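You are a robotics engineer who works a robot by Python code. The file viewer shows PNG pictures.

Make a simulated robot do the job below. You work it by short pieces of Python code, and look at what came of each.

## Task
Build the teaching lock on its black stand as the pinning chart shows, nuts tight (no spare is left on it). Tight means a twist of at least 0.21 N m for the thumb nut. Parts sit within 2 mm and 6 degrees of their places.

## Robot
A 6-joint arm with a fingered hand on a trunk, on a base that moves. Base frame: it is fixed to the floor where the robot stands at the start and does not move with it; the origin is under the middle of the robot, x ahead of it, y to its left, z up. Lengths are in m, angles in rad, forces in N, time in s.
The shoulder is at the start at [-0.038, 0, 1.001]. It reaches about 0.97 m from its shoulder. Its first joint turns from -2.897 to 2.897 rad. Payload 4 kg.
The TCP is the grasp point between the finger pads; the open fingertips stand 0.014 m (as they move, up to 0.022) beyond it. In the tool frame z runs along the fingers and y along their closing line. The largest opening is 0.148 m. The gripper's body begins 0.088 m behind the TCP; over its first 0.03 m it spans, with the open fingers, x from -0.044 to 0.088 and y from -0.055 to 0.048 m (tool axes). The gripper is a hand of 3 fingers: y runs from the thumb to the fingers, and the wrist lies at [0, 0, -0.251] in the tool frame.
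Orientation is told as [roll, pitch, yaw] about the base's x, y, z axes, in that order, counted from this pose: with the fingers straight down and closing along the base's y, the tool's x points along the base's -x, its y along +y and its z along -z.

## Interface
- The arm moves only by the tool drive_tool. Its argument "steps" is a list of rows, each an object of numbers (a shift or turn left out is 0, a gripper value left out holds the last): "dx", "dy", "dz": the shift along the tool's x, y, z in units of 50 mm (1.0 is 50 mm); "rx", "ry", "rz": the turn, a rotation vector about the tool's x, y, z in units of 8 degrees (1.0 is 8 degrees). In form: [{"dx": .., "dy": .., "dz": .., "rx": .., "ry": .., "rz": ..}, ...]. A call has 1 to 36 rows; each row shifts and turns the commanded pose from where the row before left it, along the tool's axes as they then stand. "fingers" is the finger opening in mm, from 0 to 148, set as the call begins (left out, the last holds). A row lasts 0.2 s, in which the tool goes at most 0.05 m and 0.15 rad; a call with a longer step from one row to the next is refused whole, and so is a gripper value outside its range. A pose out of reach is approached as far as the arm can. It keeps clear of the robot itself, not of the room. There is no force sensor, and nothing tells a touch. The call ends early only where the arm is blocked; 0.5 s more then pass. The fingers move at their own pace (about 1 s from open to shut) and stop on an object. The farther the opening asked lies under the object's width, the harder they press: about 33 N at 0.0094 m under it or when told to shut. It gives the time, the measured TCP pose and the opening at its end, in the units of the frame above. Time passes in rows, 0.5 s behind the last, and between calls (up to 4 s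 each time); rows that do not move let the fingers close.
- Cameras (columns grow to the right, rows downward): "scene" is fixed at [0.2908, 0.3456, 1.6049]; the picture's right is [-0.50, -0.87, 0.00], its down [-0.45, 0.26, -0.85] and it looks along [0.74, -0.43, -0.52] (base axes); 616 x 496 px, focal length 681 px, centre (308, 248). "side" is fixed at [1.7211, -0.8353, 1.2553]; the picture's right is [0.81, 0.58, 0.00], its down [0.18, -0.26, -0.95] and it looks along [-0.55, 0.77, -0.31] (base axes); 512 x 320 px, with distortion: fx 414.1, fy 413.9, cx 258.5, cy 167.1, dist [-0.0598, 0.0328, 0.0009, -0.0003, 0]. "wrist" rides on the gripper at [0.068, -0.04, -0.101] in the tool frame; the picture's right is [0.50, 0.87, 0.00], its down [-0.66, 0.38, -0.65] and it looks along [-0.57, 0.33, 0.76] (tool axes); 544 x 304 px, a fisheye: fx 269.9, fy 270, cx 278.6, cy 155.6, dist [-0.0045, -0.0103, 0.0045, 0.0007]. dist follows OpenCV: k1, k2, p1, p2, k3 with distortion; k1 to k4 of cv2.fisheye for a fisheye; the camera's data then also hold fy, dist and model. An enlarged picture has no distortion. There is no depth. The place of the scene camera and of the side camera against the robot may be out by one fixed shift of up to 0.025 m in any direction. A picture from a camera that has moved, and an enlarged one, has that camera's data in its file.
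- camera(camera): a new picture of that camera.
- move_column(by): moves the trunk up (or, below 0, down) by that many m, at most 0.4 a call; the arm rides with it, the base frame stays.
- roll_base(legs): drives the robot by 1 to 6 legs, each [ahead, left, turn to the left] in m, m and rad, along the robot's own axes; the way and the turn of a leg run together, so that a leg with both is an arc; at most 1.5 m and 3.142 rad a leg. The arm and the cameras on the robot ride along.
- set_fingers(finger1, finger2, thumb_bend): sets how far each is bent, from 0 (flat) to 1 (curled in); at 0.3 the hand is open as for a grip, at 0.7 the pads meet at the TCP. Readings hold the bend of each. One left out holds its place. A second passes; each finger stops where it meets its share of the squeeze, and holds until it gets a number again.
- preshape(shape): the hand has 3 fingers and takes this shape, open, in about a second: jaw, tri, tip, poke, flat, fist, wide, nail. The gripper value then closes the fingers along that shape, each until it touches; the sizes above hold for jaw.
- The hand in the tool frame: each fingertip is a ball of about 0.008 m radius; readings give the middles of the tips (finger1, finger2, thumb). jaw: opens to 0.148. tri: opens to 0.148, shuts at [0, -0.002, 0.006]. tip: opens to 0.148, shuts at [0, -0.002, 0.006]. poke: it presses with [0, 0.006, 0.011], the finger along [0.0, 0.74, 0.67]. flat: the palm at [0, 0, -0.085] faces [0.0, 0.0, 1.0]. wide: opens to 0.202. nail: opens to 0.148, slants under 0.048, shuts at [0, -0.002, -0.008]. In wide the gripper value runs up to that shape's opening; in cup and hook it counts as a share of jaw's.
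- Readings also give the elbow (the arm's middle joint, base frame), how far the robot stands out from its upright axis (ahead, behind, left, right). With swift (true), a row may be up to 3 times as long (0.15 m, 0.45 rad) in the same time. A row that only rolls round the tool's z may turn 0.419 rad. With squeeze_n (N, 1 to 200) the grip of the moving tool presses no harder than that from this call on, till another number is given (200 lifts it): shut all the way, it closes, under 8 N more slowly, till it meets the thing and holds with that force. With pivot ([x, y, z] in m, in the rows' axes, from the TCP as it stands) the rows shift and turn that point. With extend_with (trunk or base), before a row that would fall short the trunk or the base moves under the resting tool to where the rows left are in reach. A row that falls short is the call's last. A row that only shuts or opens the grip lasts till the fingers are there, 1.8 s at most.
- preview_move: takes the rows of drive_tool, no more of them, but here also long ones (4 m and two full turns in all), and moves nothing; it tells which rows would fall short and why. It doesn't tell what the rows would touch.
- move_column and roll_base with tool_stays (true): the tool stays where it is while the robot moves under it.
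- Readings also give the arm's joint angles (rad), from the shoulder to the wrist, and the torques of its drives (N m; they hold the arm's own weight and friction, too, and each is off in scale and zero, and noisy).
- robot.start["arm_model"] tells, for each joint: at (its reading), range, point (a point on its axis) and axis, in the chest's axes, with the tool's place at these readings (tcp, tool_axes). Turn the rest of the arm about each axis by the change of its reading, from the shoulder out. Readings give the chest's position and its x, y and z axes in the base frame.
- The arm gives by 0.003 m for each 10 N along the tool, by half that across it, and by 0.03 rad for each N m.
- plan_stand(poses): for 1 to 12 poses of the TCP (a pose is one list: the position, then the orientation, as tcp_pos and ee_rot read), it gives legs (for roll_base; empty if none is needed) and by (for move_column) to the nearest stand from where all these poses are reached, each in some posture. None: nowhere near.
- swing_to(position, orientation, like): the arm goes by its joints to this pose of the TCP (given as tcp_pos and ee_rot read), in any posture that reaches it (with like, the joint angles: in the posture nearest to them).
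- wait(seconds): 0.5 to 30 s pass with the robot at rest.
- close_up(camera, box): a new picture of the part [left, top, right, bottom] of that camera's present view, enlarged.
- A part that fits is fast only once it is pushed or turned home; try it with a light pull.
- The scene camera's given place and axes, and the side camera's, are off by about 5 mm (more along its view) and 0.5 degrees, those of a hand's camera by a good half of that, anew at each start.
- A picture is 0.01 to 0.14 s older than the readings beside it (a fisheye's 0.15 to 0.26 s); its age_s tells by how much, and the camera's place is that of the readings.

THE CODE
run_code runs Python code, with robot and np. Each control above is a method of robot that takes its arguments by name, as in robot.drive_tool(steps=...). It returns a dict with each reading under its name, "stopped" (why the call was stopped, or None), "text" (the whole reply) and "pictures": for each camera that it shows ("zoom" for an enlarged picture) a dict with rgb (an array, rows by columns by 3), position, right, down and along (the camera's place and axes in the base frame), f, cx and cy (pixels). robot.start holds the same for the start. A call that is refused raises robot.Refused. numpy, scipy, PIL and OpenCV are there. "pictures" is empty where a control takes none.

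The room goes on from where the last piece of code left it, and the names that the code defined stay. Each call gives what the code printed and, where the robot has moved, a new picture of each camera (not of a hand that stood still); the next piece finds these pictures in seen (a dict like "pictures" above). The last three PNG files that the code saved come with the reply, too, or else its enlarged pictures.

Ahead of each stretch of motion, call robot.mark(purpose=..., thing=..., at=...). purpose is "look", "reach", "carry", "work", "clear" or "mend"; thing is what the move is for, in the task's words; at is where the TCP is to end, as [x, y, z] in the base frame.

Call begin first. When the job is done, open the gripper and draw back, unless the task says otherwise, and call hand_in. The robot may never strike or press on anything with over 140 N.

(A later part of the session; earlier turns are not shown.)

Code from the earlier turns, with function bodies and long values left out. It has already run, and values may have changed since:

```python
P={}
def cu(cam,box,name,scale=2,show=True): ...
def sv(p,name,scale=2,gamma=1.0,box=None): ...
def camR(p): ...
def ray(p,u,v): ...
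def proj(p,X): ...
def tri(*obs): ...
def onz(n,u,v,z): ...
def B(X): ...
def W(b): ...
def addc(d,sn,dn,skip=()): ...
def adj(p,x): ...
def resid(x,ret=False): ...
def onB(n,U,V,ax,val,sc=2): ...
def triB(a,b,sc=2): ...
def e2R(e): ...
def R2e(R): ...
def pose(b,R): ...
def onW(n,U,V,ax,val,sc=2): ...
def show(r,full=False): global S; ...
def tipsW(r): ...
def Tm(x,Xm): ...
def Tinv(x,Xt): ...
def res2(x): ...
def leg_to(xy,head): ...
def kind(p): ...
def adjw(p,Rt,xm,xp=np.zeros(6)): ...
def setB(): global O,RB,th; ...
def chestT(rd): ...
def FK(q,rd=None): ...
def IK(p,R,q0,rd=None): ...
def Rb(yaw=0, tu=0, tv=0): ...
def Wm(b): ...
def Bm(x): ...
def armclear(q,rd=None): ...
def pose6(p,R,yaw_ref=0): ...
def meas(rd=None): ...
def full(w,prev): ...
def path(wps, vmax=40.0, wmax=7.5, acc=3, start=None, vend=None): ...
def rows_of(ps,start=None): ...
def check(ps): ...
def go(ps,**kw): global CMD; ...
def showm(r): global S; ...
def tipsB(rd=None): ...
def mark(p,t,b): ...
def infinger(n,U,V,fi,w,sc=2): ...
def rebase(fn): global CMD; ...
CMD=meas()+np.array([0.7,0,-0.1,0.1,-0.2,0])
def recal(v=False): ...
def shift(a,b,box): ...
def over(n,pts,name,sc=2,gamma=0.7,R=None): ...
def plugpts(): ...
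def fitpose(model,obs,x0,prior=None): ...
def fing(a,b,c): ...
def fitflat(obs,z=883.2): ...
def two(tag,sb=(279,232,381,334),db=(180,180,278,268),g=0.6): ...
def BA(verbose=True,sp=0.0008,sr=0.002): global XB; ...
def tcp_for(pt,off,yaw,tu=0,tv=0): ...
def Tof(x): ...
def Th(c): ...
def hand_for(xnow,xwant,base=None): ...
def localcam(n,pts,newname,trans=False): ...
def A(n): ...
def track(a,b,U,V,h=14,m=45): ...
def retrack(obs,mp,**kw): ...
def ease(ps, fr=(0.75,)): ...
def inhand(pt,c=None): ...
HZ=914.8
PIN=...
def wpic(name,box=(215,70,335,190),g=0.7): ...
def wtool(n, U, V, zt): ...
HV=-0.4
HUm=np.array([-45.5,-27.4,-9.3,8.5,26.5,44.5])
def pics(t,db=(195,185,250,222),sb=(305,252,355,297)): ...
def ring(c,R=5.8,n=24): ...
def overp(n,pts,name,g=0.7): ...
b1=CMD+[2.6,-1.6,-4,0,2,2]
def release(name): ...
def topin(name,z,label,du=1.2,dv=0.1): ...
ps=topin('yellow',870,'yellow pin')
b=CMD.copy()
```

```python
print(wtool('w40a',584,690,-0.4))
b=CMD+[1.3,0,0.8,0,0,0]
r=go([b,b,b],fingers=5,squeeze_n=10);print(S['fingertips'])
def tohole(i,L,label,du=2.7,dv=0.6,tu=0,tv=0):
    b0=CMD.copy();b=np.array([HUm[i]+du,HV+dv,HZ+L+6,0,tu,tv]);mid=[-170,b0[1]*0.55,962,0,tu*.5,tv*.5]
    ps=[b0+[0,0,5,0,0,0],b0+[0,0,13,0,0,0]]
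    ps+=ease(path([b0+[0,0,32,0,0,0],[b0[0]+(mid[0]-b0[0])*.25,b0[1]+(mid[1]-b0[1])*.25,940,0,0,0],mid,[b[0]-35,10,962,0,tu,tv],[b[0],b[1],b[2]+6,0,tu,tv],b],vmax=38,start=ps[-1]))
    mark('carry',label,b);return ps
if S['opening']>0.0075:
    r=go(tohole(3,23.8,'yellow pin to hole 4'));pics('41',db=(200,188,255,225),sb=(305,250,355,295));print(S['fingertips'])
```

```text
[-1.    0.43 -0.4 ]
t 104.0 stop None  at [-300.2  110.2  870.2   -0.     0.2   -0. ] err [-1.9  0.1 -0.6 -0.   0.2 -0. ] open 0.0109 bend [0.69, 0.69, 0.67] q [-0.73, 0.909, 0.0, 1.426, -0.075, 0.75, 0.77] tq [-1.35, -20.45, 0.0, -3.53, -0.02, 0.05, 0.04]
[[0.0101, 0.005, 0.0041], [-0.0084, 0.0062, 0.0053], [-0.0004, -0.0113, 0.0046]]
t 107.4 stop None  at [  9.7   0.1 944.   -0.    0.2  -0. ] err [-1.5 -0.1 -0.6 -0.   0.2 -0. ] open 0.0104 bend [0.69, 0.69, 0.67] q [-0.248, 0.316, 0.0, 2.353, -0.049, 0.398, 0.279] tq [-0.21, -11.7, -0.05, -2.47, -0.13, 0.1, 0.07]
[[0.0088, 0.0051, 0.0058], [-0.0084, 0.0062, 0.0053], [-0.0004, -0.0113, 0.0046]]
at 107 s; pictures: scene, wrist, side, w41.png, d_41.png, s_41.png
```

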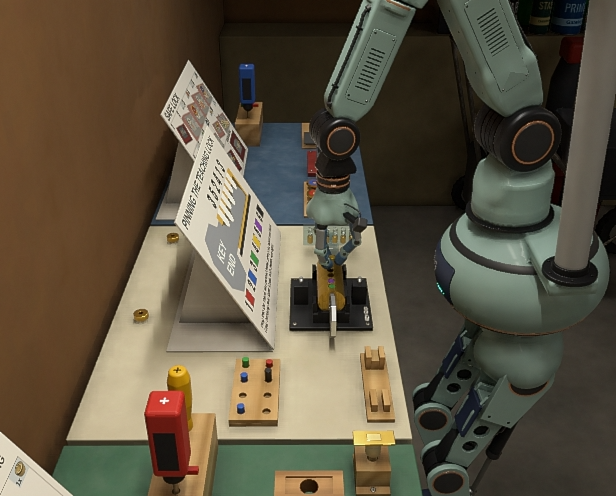

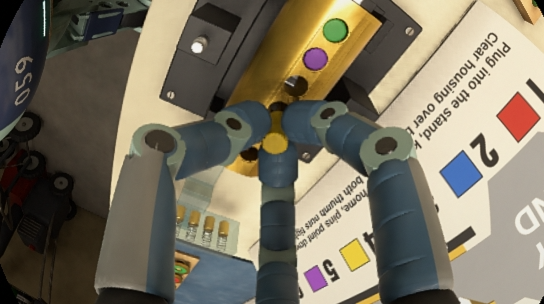

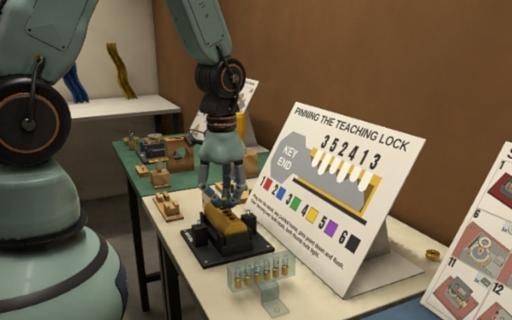

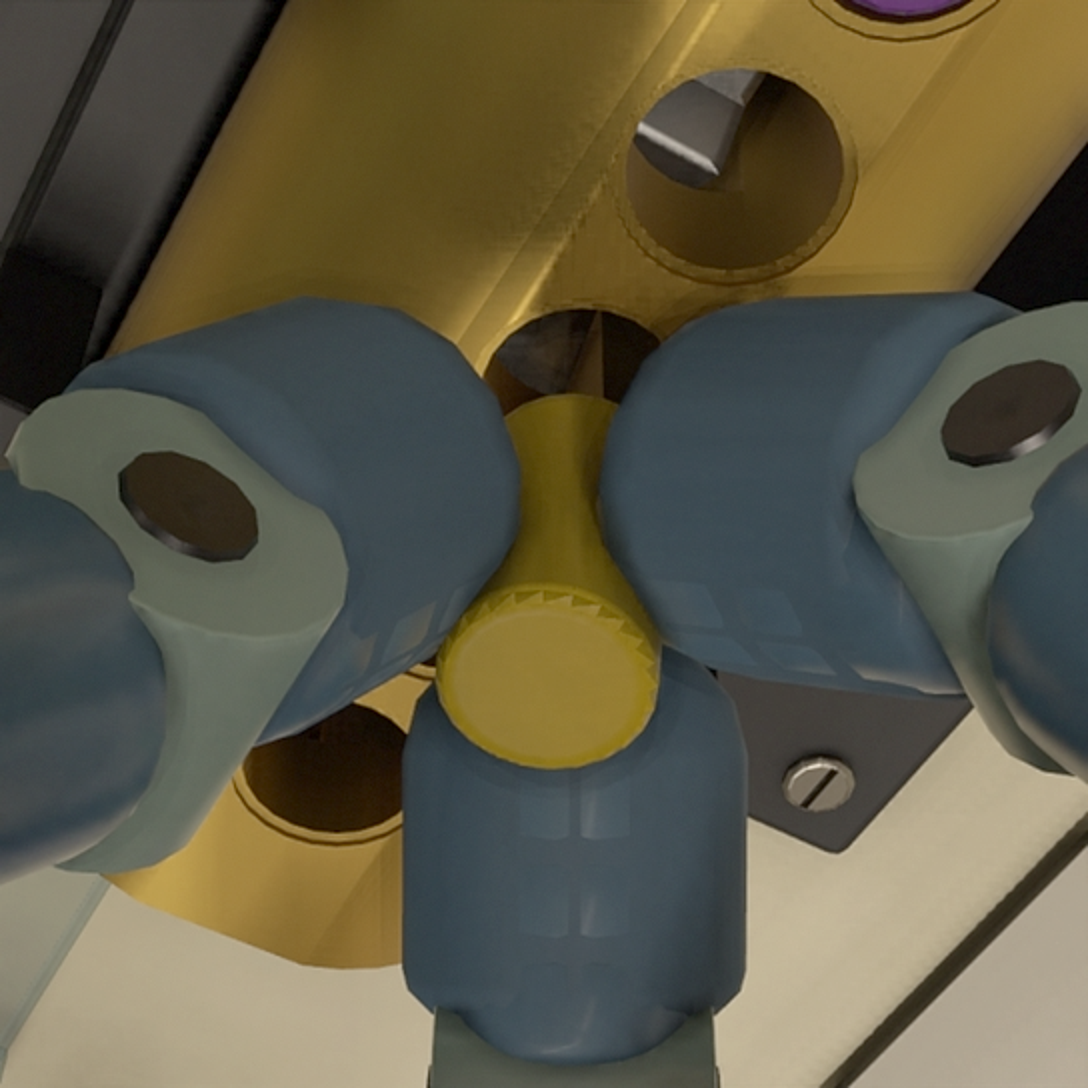

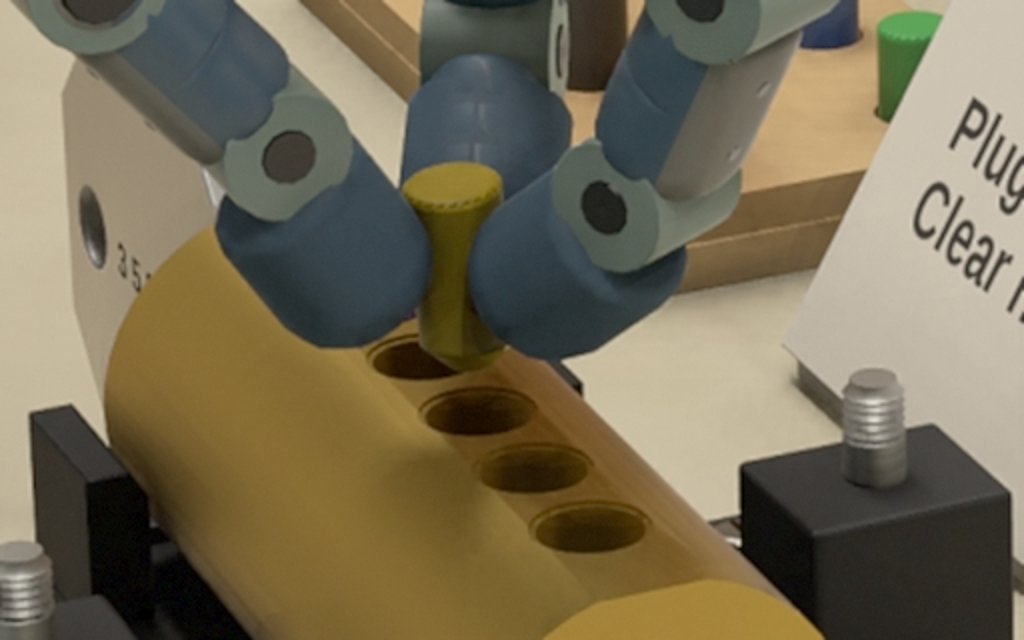

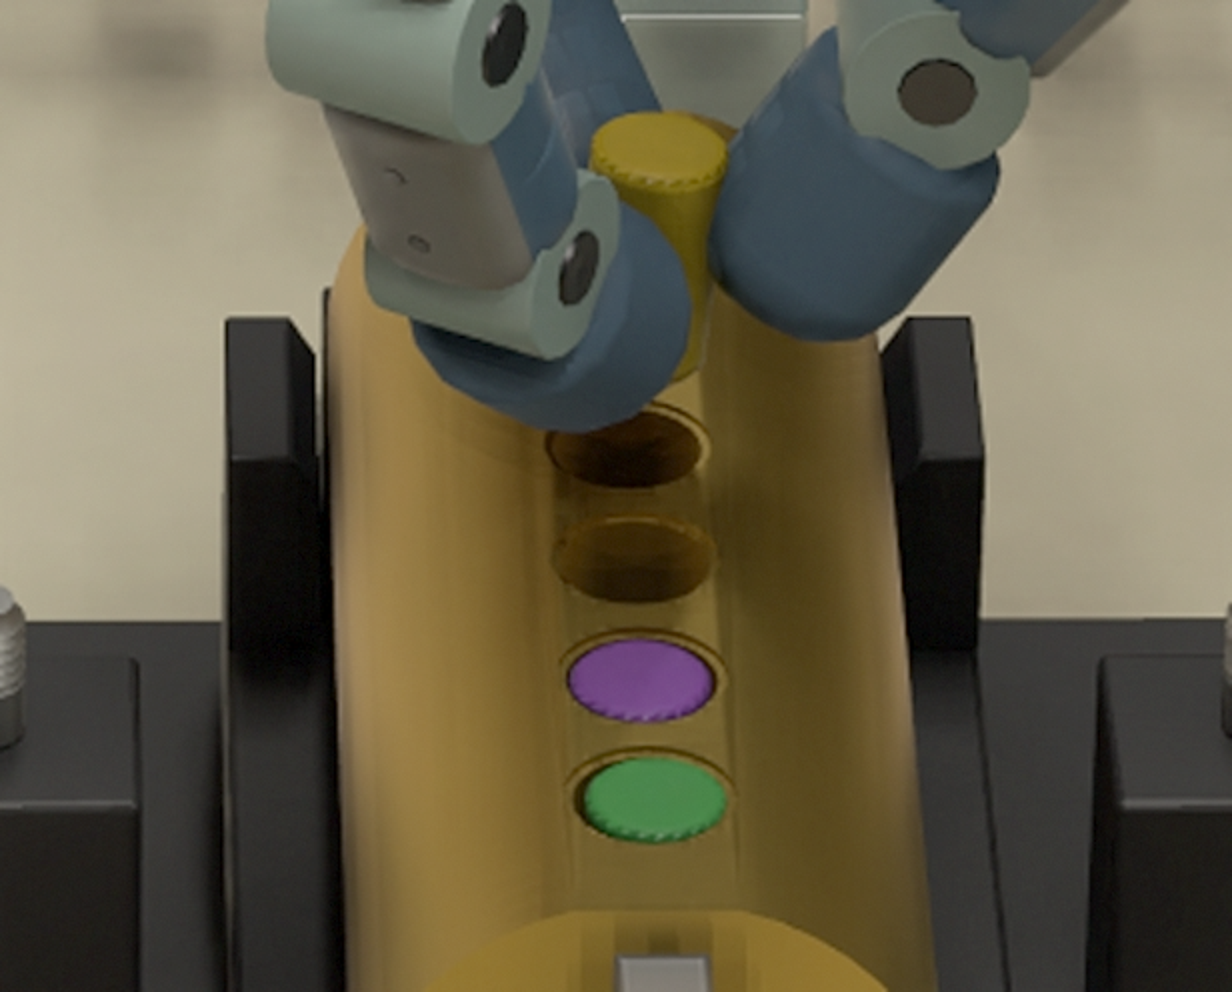

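```python
from scipy.optimize import least_squares
def pinfit(t,top,sh,hole,i,Lc):
    # top: dict cam->(U,V); sh: list of (cam,U or None,V or None) for the shoulder centre
    T=triB(('d_'+t,*top[0]),('s_'+t,*top[1]));H=triB(('d_'+t,*hole[0]),('s_'+t,*hole[1]));print('top',T,'hole',H);T=T[0];H=H[0]
    def low(x): return T+[x[0],x[1],-np.sqrt(Lc**2-x[0]**2-x[1]**2)]
    def res(x):
        o=[]
        for n,U,V in sh:
            p=proj(A(n),Wm(low(x)))[0]*2
            if U is not None:o.append(p[0]-U)
            if V is not None:o.append((p[1]-V)*0.3)
        return o
    s=least_squares(res,[0,0]);Lw=low(s.x);print('shoulder',np.round(Lw,1),'res',np.round(s.fun,1))
    tu=-np.degrees(np.arcsin(s.x[1]/Lc));tv=np.degrees(np.arcsin(s.x[0]/Lc));print('tilt fix',tu,tv,'shift',H[:2]-T[:2])
    return T,H,Lw,tu,tv
T,H,Lw,tu,tv=pinfit('41',[(453,186),(659,149)],[('d_41',467,337),('s_41',634,None),('w41',570,None)],[(478,410),(629,444)],3,20.2)
```

```text
top (array([  8.7,  -2.4, 944.8]), np.float64(0.13)) hole (array([  8.4,  -0.3, 914.9]), np.float64(0.02))
shoulder [  9.3  -1.  924.7] res [5.1 0.9 5.4 1.7]
tilt fix -3.877955670068838 1.71177963364641 shift [-0.3  2.1]
at 107 s; pictures: none, as the robot has not moved
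```

```python
def insert(sh,tu,tv,z,label):
    b1=CMD+[sh[0],sh[1],-3,0,tu,tv];b=b1.copy();b[2]=z
    mark('carry',label,b)
    return go([CMD+(b1-CMD)*[.7,.7,.4,1,.7,.7],b1]+ease(path([b],vmax=4.5,acc=1,start=b1)))
insert((-0.3,2.1),-4.5,0.7,932,'yellow pin into hole 4')
cu('side',[200,188,255,225],'d_42',show=False);sv(P['d_42'],'d_42',2,0.7);wpic('w42')
```

```text
t 109.0 stop None  at [  9.3   2.4 932.8   0.   -4.4   0.8] err [-1.6  0.1  0.8  0.   0.1  0.1] open 0.0105 bend [0.69, 0.69, 0.66] q [-0.227, 0.38, 0.0, 2.292, 0.028, 0.468, 0.187] tq [-0.29, -11.9, 0.04, -2.23, 0.01, -0.07, 0.05]
at 109 s; pictures: scene, wrist, side, d_42.png, w42.png
```

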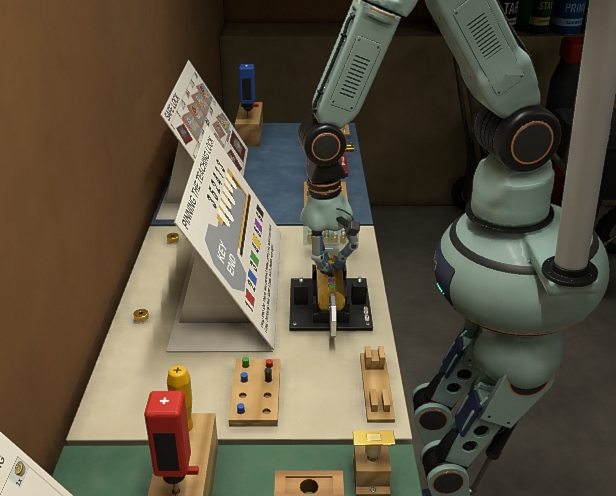

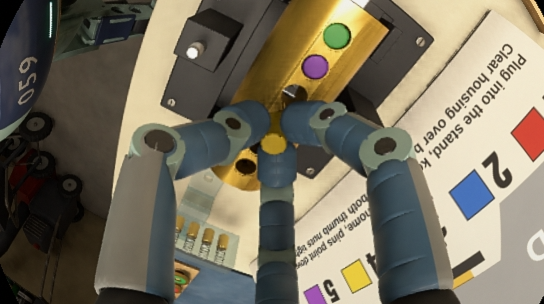

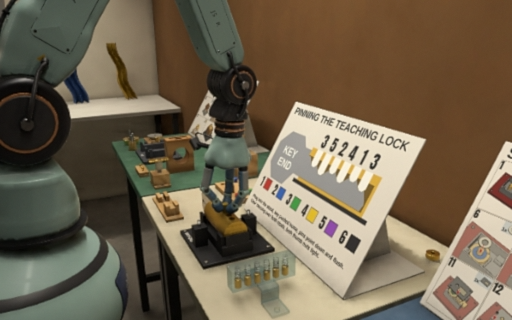

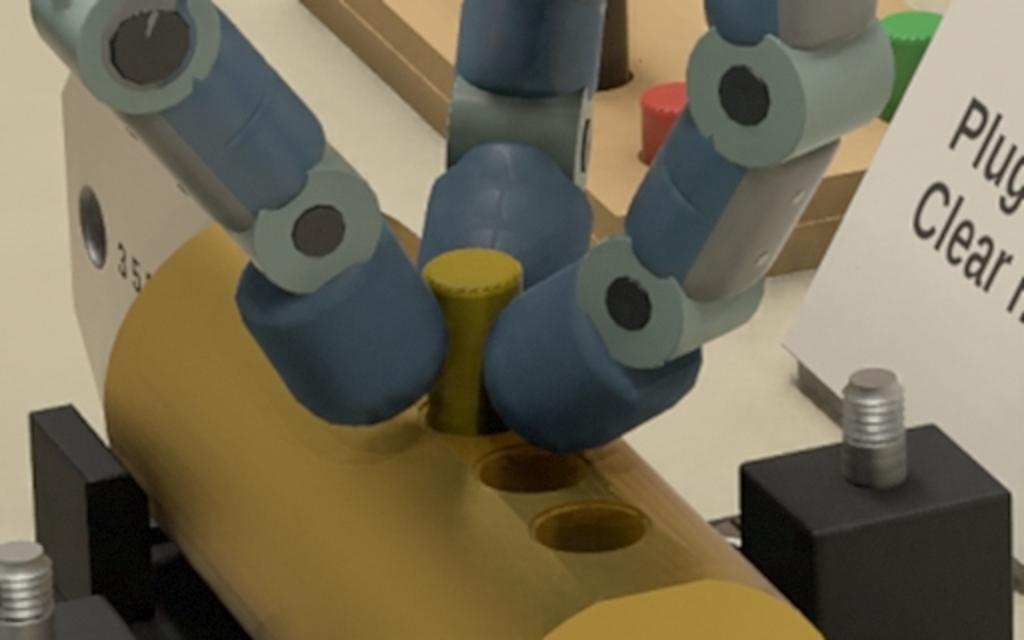

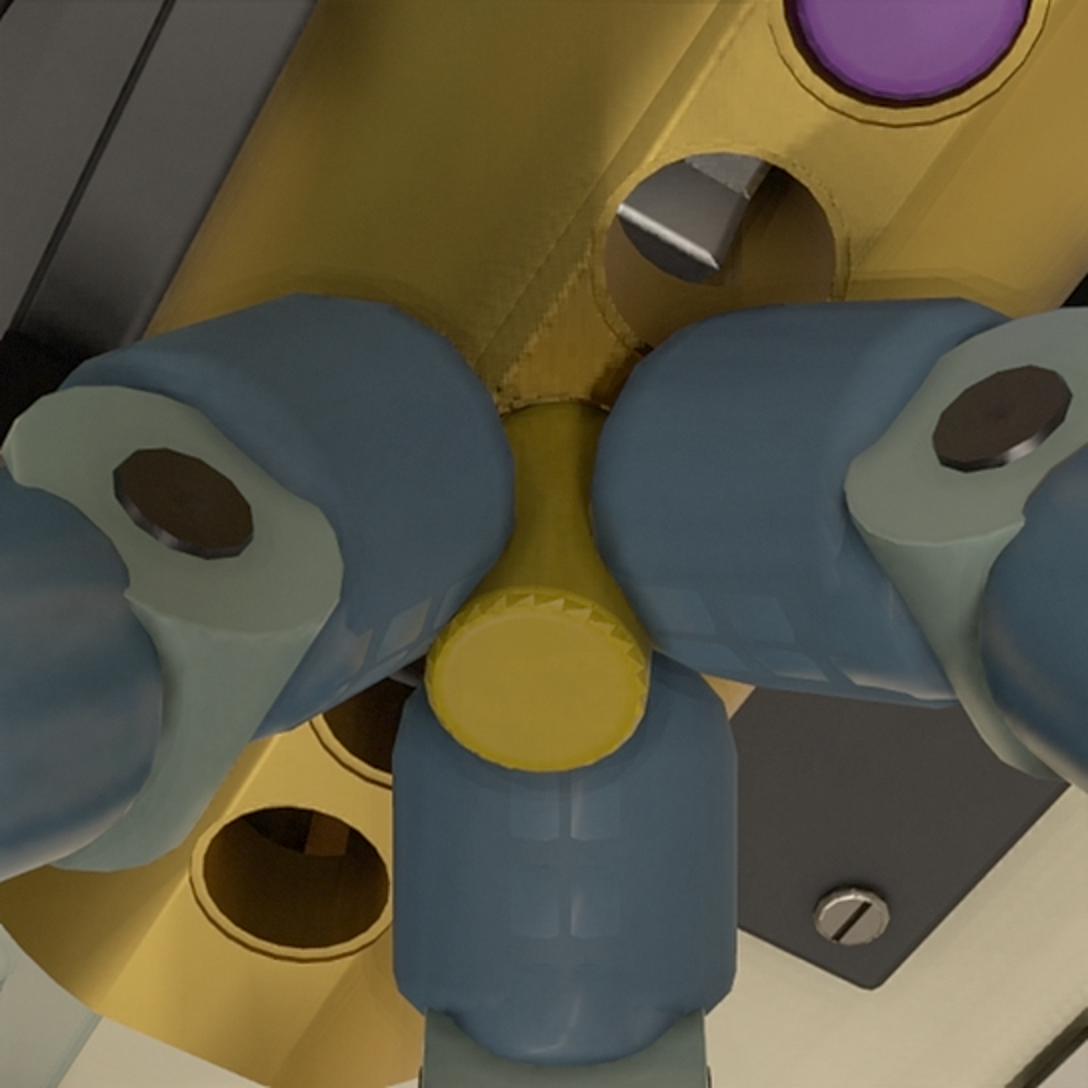

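```python
release('yellow pin in hole 4')
cu('side',[200,188,255,225],'d_43',show=False);sv(P['d_43'],'d_43',2,0.7)
ps=topin('blueK',869.3,'blue pin',du=2.3,dv=0.0)
r=go(ps)
wpic('w44')
cu('side',[205,170,255,205],'d_44',show=False);sv(P['d_44'],'d_44',2,0.7)
print(tipsB())
```

```text
t 109.8 stop None  at [ 10.1   2.1 931.8   0.   -4.4   0.8] err [-0.8 -0.2  1.3  0.   0.1  0.1] open 0.024 bend [0.66, 0.66, 0.63] q [-0.225, 0.384, 0.0, 2.292, 0.028, 0.464, 0.185] tq [0.26, -11.81, -0.03, -2.31, -0.02, -0.04, 0.01]
t 113.1 stop None  at [-300.5  150.3  870.6   -0.1   -0.    -0.2] err [-2.   0.4  1.3 -0.1 -0.  -0.2] open 0.0244 bend [0.63, 0.63, 0.64] q [-0.688, 0.983, 0.0, 1.262, -0.066, 0.843, 0.717] tq [-0.06, -19.77, -0.03, -3.54, -0.08, -0.13, -0.02]
[[-316.8  160.6  864.4]
 [-282.2  160.3  864.6]
 [-300.4  130.1  864.4]]
at 113 s; pictures: scene, wrist, side, d_43.png, w44.png, d_44.png
```

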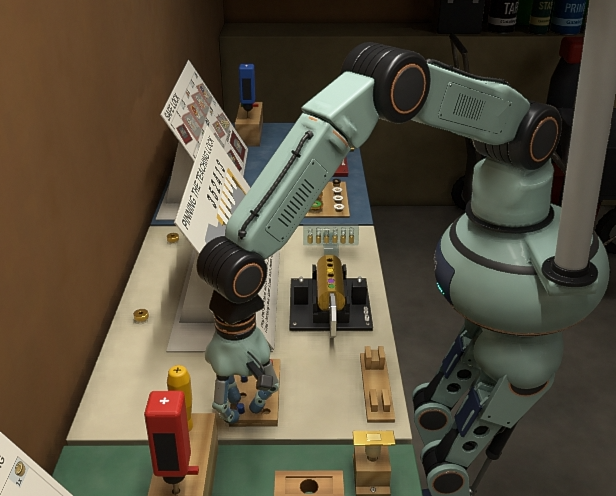

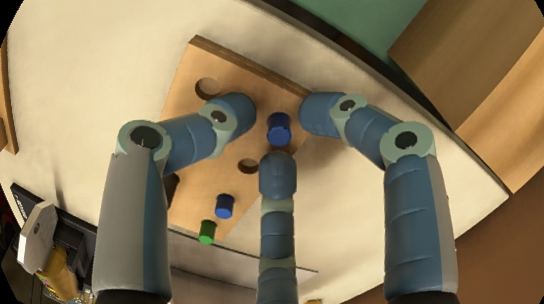

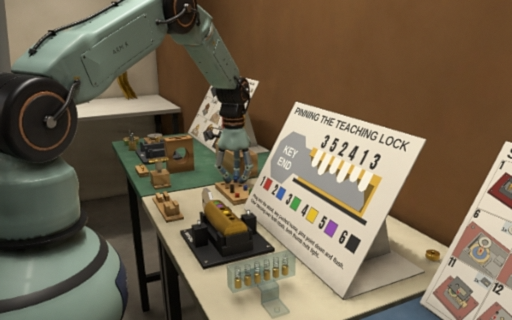

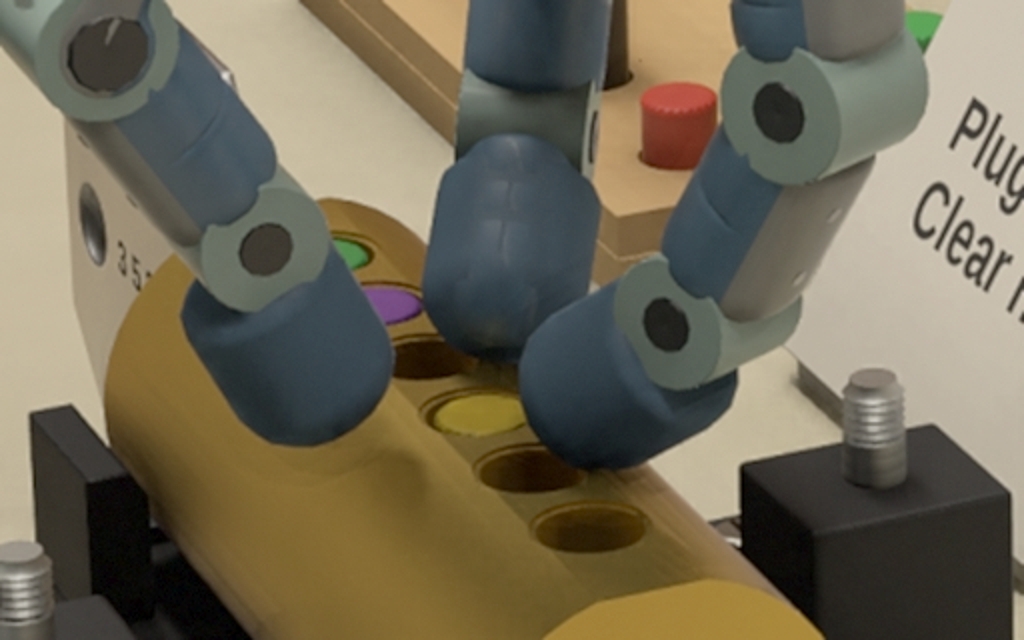

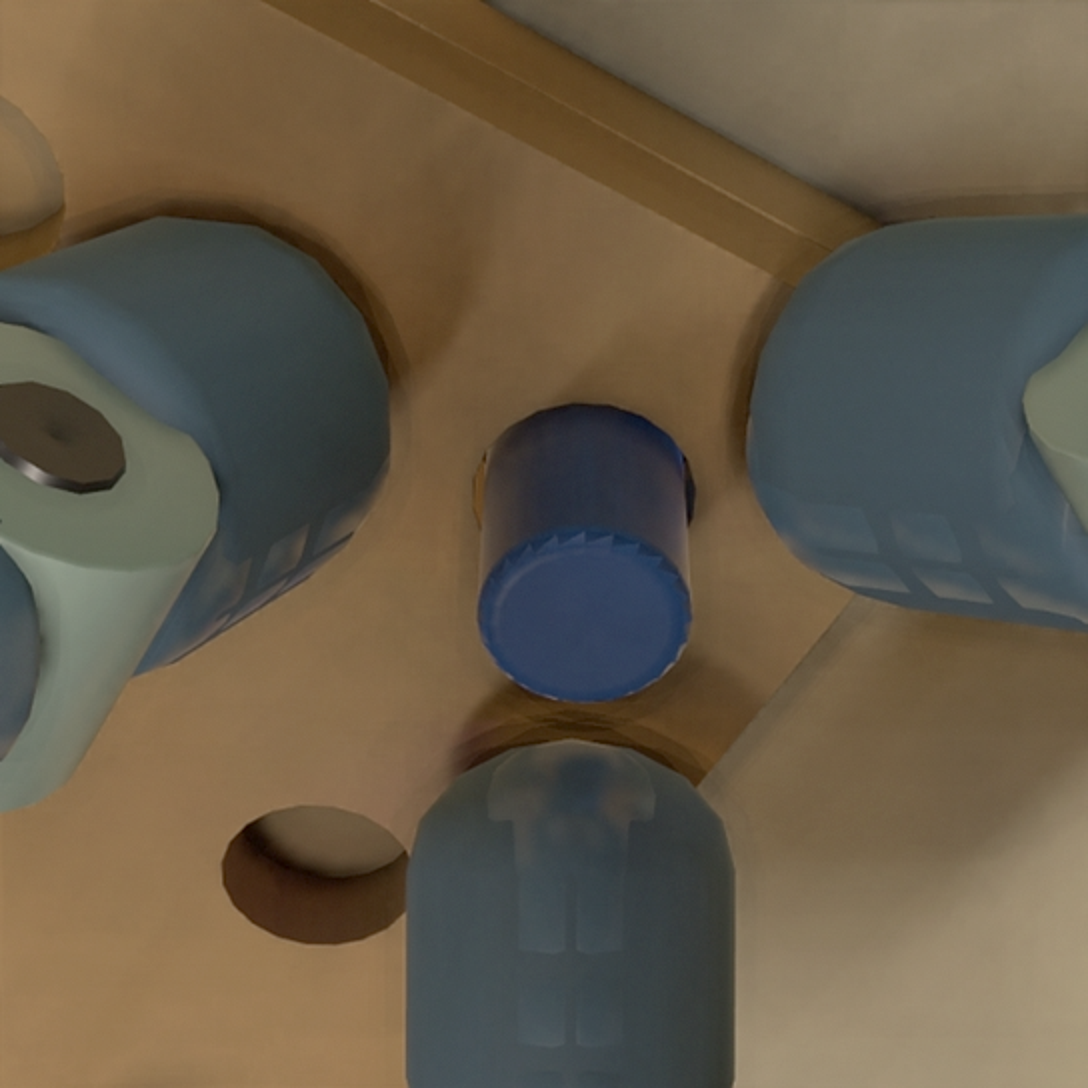

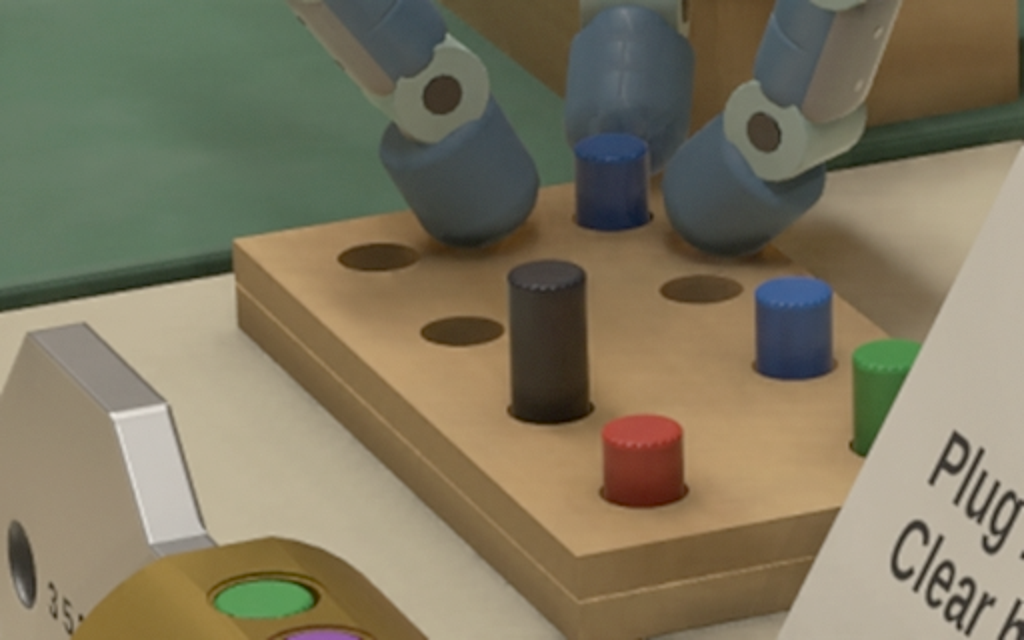

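```python
print(wtool('w44',585,617,5))
b=CMD+[0,0.3,0,0,0,0]
r=go([b,b,b],fingers=5,squeeze_n=10);print(S['fingertips'])
wpic('w45');cu('side',[205,170,255,205],'d_45',show=False);sv(P['d_45'],'d_45',2,0.7)
```

```text
[ 0.84 -1.27  5.  ]
t 114.2 stop None  at [-300.2  149.9  869.6   -0.1   -0.    -0.2] err [-1.7 -0.3  0.3 -0.1 -0.  -0.2] open 0.0104 bend [0.68, 0.69, 0.67] q [-0.686, 0.984, 0.0, 1.262, -0.066, 0.841, 0.717] tq [-1.55, -21.85, -0.08, -3.7, -0.08, -0.01, 0.08]
[[0.0116, 0.0058, 0.0055], [-0.0093, 0.0051, 0.0048], [-0.0001, -0.011, 0.0044]]
at 114 s; pictures: scene, wrist, side, w45.png, d_45.png
```

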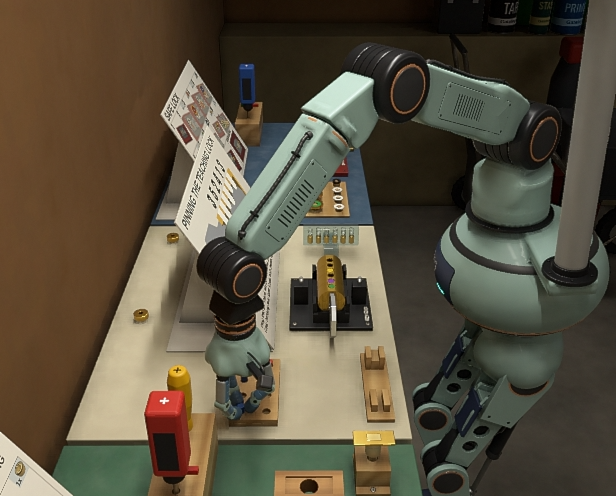

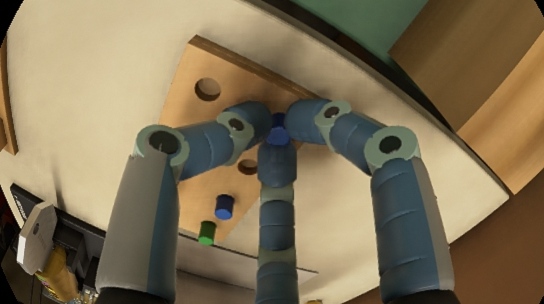

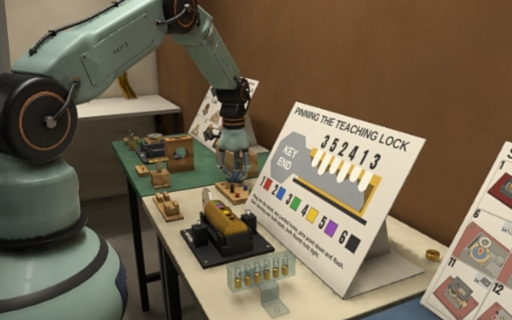

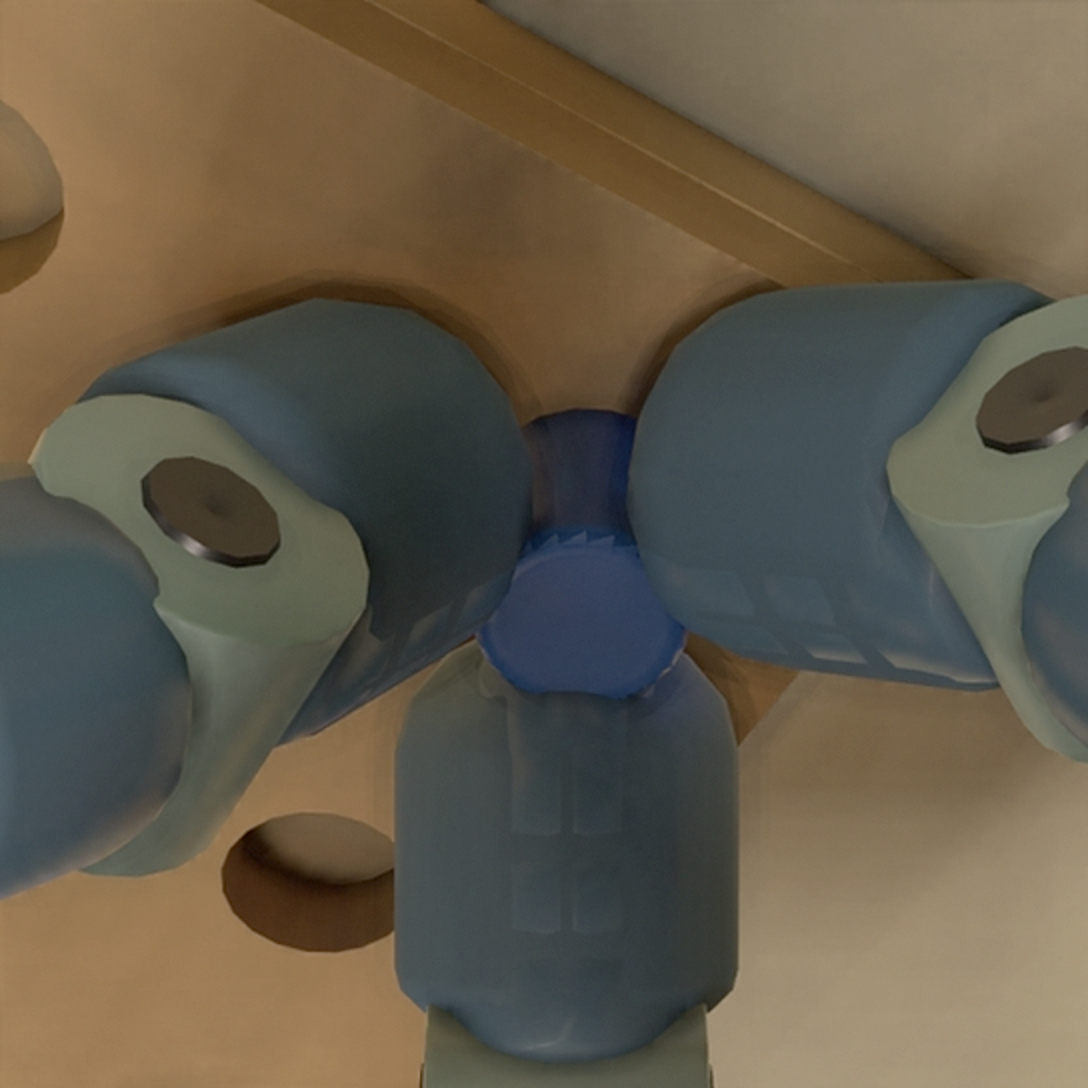

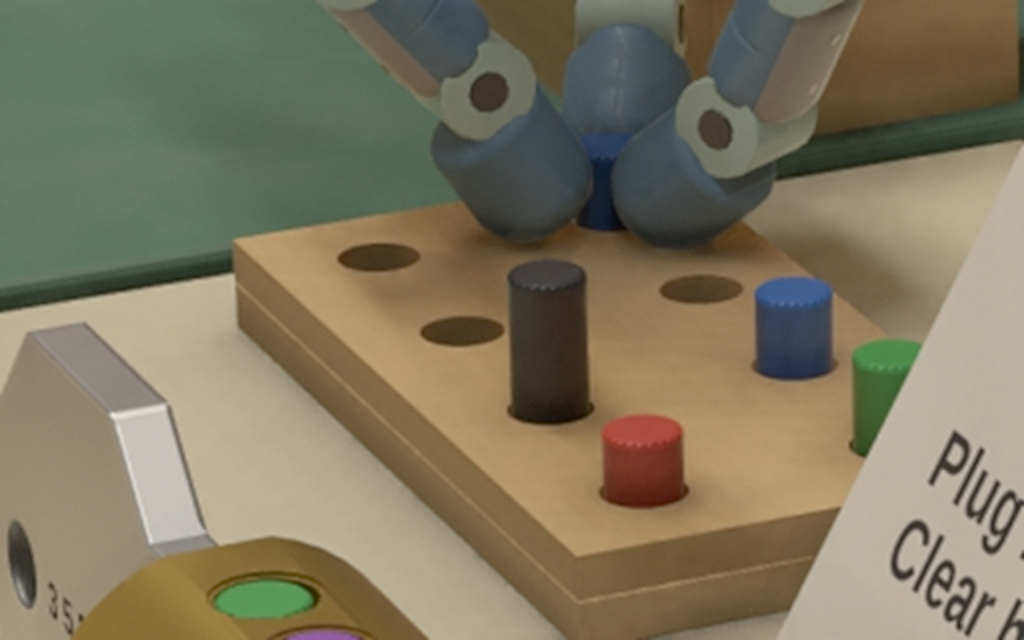

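```python
b=CMD+[0,0,5,0,0,0];mark('carry','blue pin',b)
r=go([CMD+[0,0,3.5,0,0,0],b]);print(S['fingertips'])
wpic('w46');cu('side',[215,172,250,195],'d_46',show=False);sv(P['d_46'],'d_46',2,0.7)
```

```text
t 115.1 stop None  at [-301.1  150.5  874.5   -0.1   -0.    -0.2] err [-2.6  0.3  0.2 -0.1 -0.  -0.2] open 0.0103 bend [0.68, 0.69, 0.67] q [-0.688, 0.974, 0.0, 1.265, -0.066, 0.848, 0.717] tq [-1.04, -21.59, -0.06, -3.72, -0.02, 0.1, 0.02]
[[0.0116, 0.0058, 0.0055], [-0.0093, 0.0051, 0.0048], [-0.0001, -0.011, 0.0044]]
at 115 s; pictures: scene, wrist, side, w46.png, d_46.png
```

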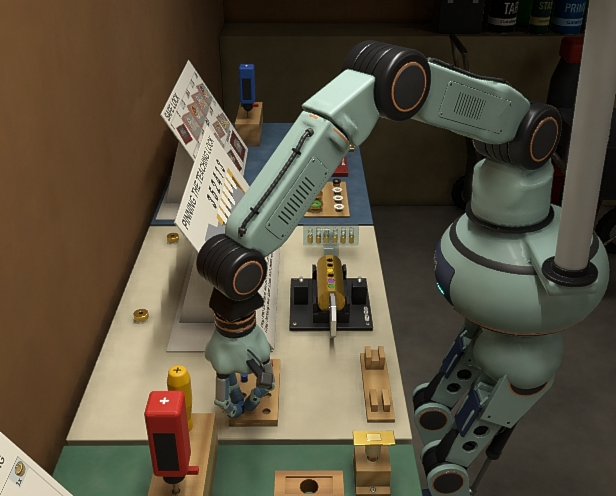

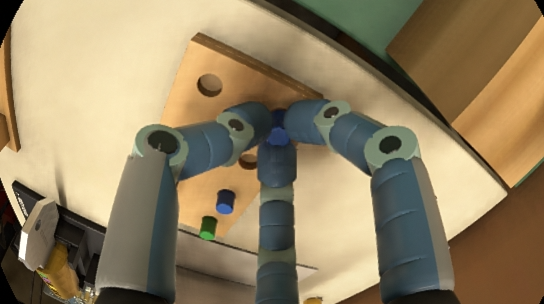

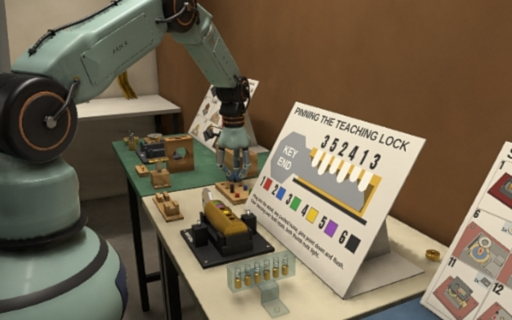

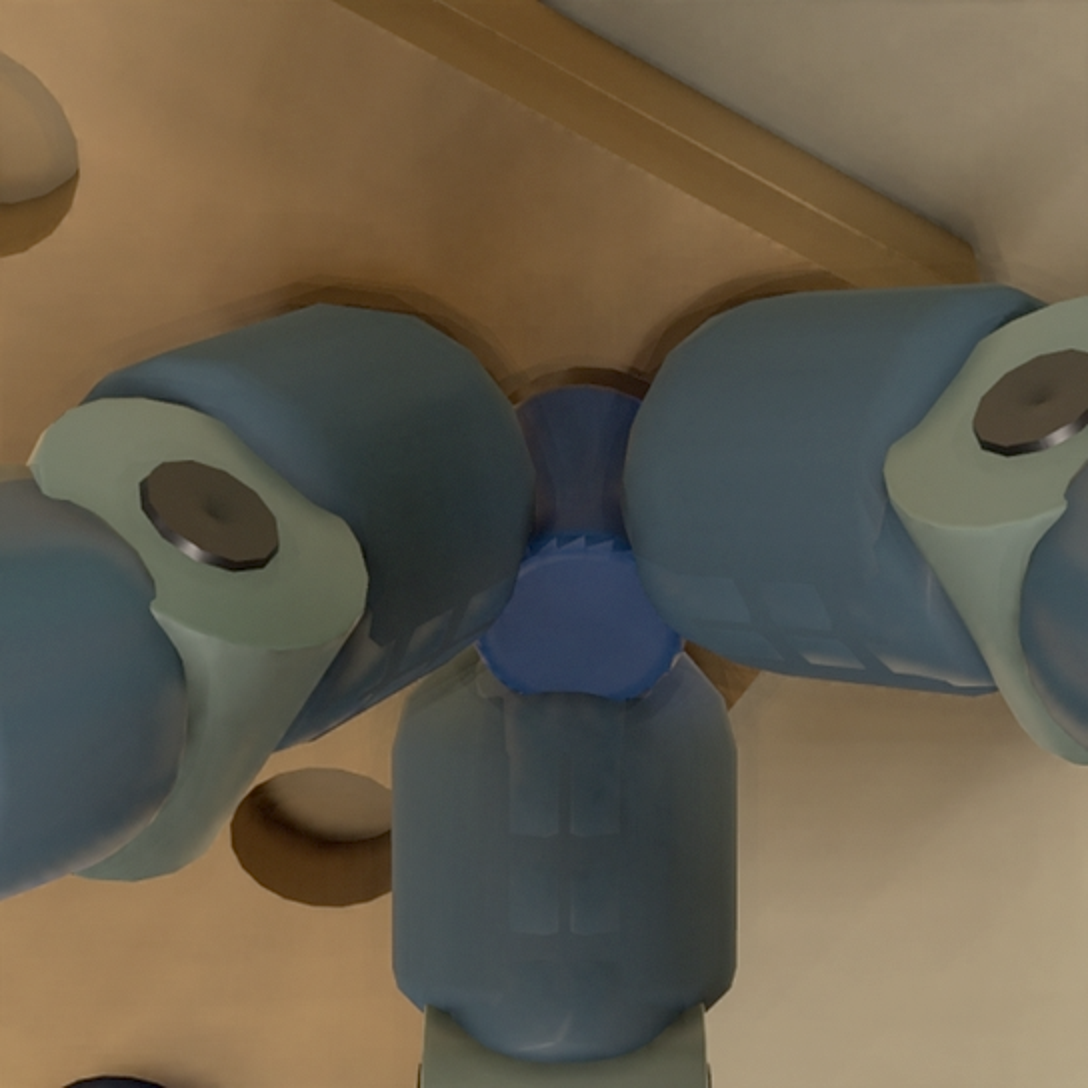

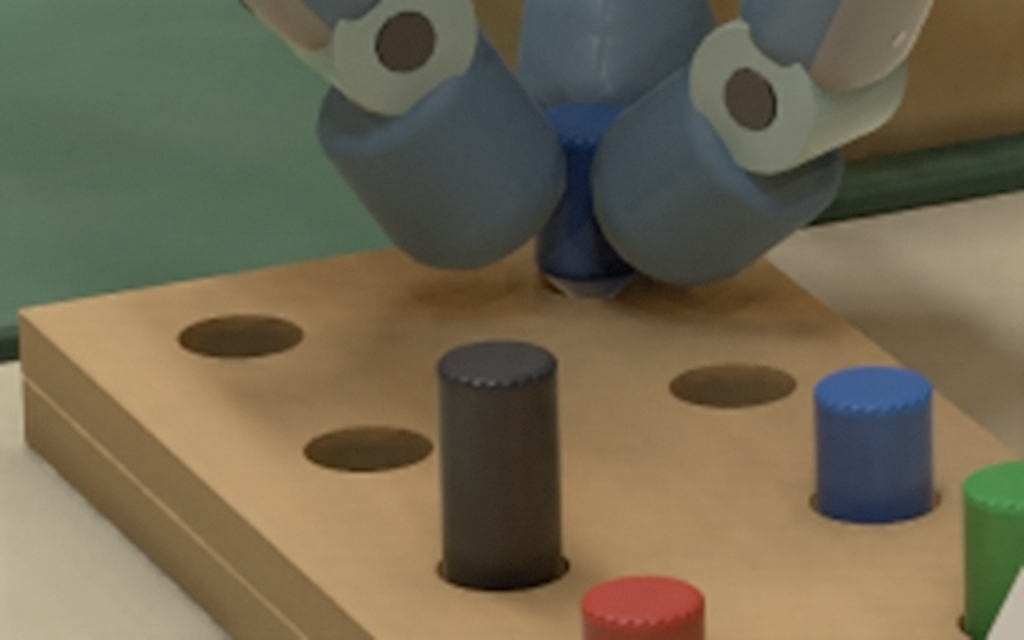

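```python
def tohole(i,L,label,du=2.7,dv=0.6,tu=0,tv=0,pre=(5,13)):
    b0=CMD.copy();b=np.array([HUm[i]+du,HV+dv,HZ+L+6,0,tu,tv]);mid=[-170,b0[1]*0.55,962,0,tu*.5,tv*.5]
    ps=[b0+[0,0,z,0,0,0] for z in pre]
    ps+=ease(path([b0+[0,0,32,0,0,0],[b0[0]+(mid[0]-b0[0])*.25,b0[1]+(mid[1]-b0[1])*.25,940,0,0,0],mid,[b[0]-35,10,962,0,tu,tv],[b[0],b[1],b[2]+6,0,tu,tv],b],vmax=38,start=ps[-1]))
    mark('carry',label,b);return ps
r=go(tohole(2,23.5,'blue pin to hole 3',pre=(7,)));pics('47',db=(200,188,255,225),sb=(305,250,355,295));print(S['fingertips'])
```

```text
t 118.3 stop None  at [ -7.5   0.7 943.8  -0.1  -0.   -0.1] err [-0.9  0.5 -0.5 -0.1 -0.  -0.1] open 0.0105 bend [0.68, 0.69, 0.67] q [-0.3, 0.325, 0.0, 2.337, -0.061, 0.41, 0.342] tq [-0.62, -11.36, -0.15, -2.53, -0.08, 0.03, 0.07]
[[0.0116, 0.0058, 0.0055], [-0.0093, 0.0051, 0.0048], [-0.0001, -0.011, 0.0044]]
at 118 s; pictures: scene, wrist, side, w47.png, d_47.png, s_47.png
```

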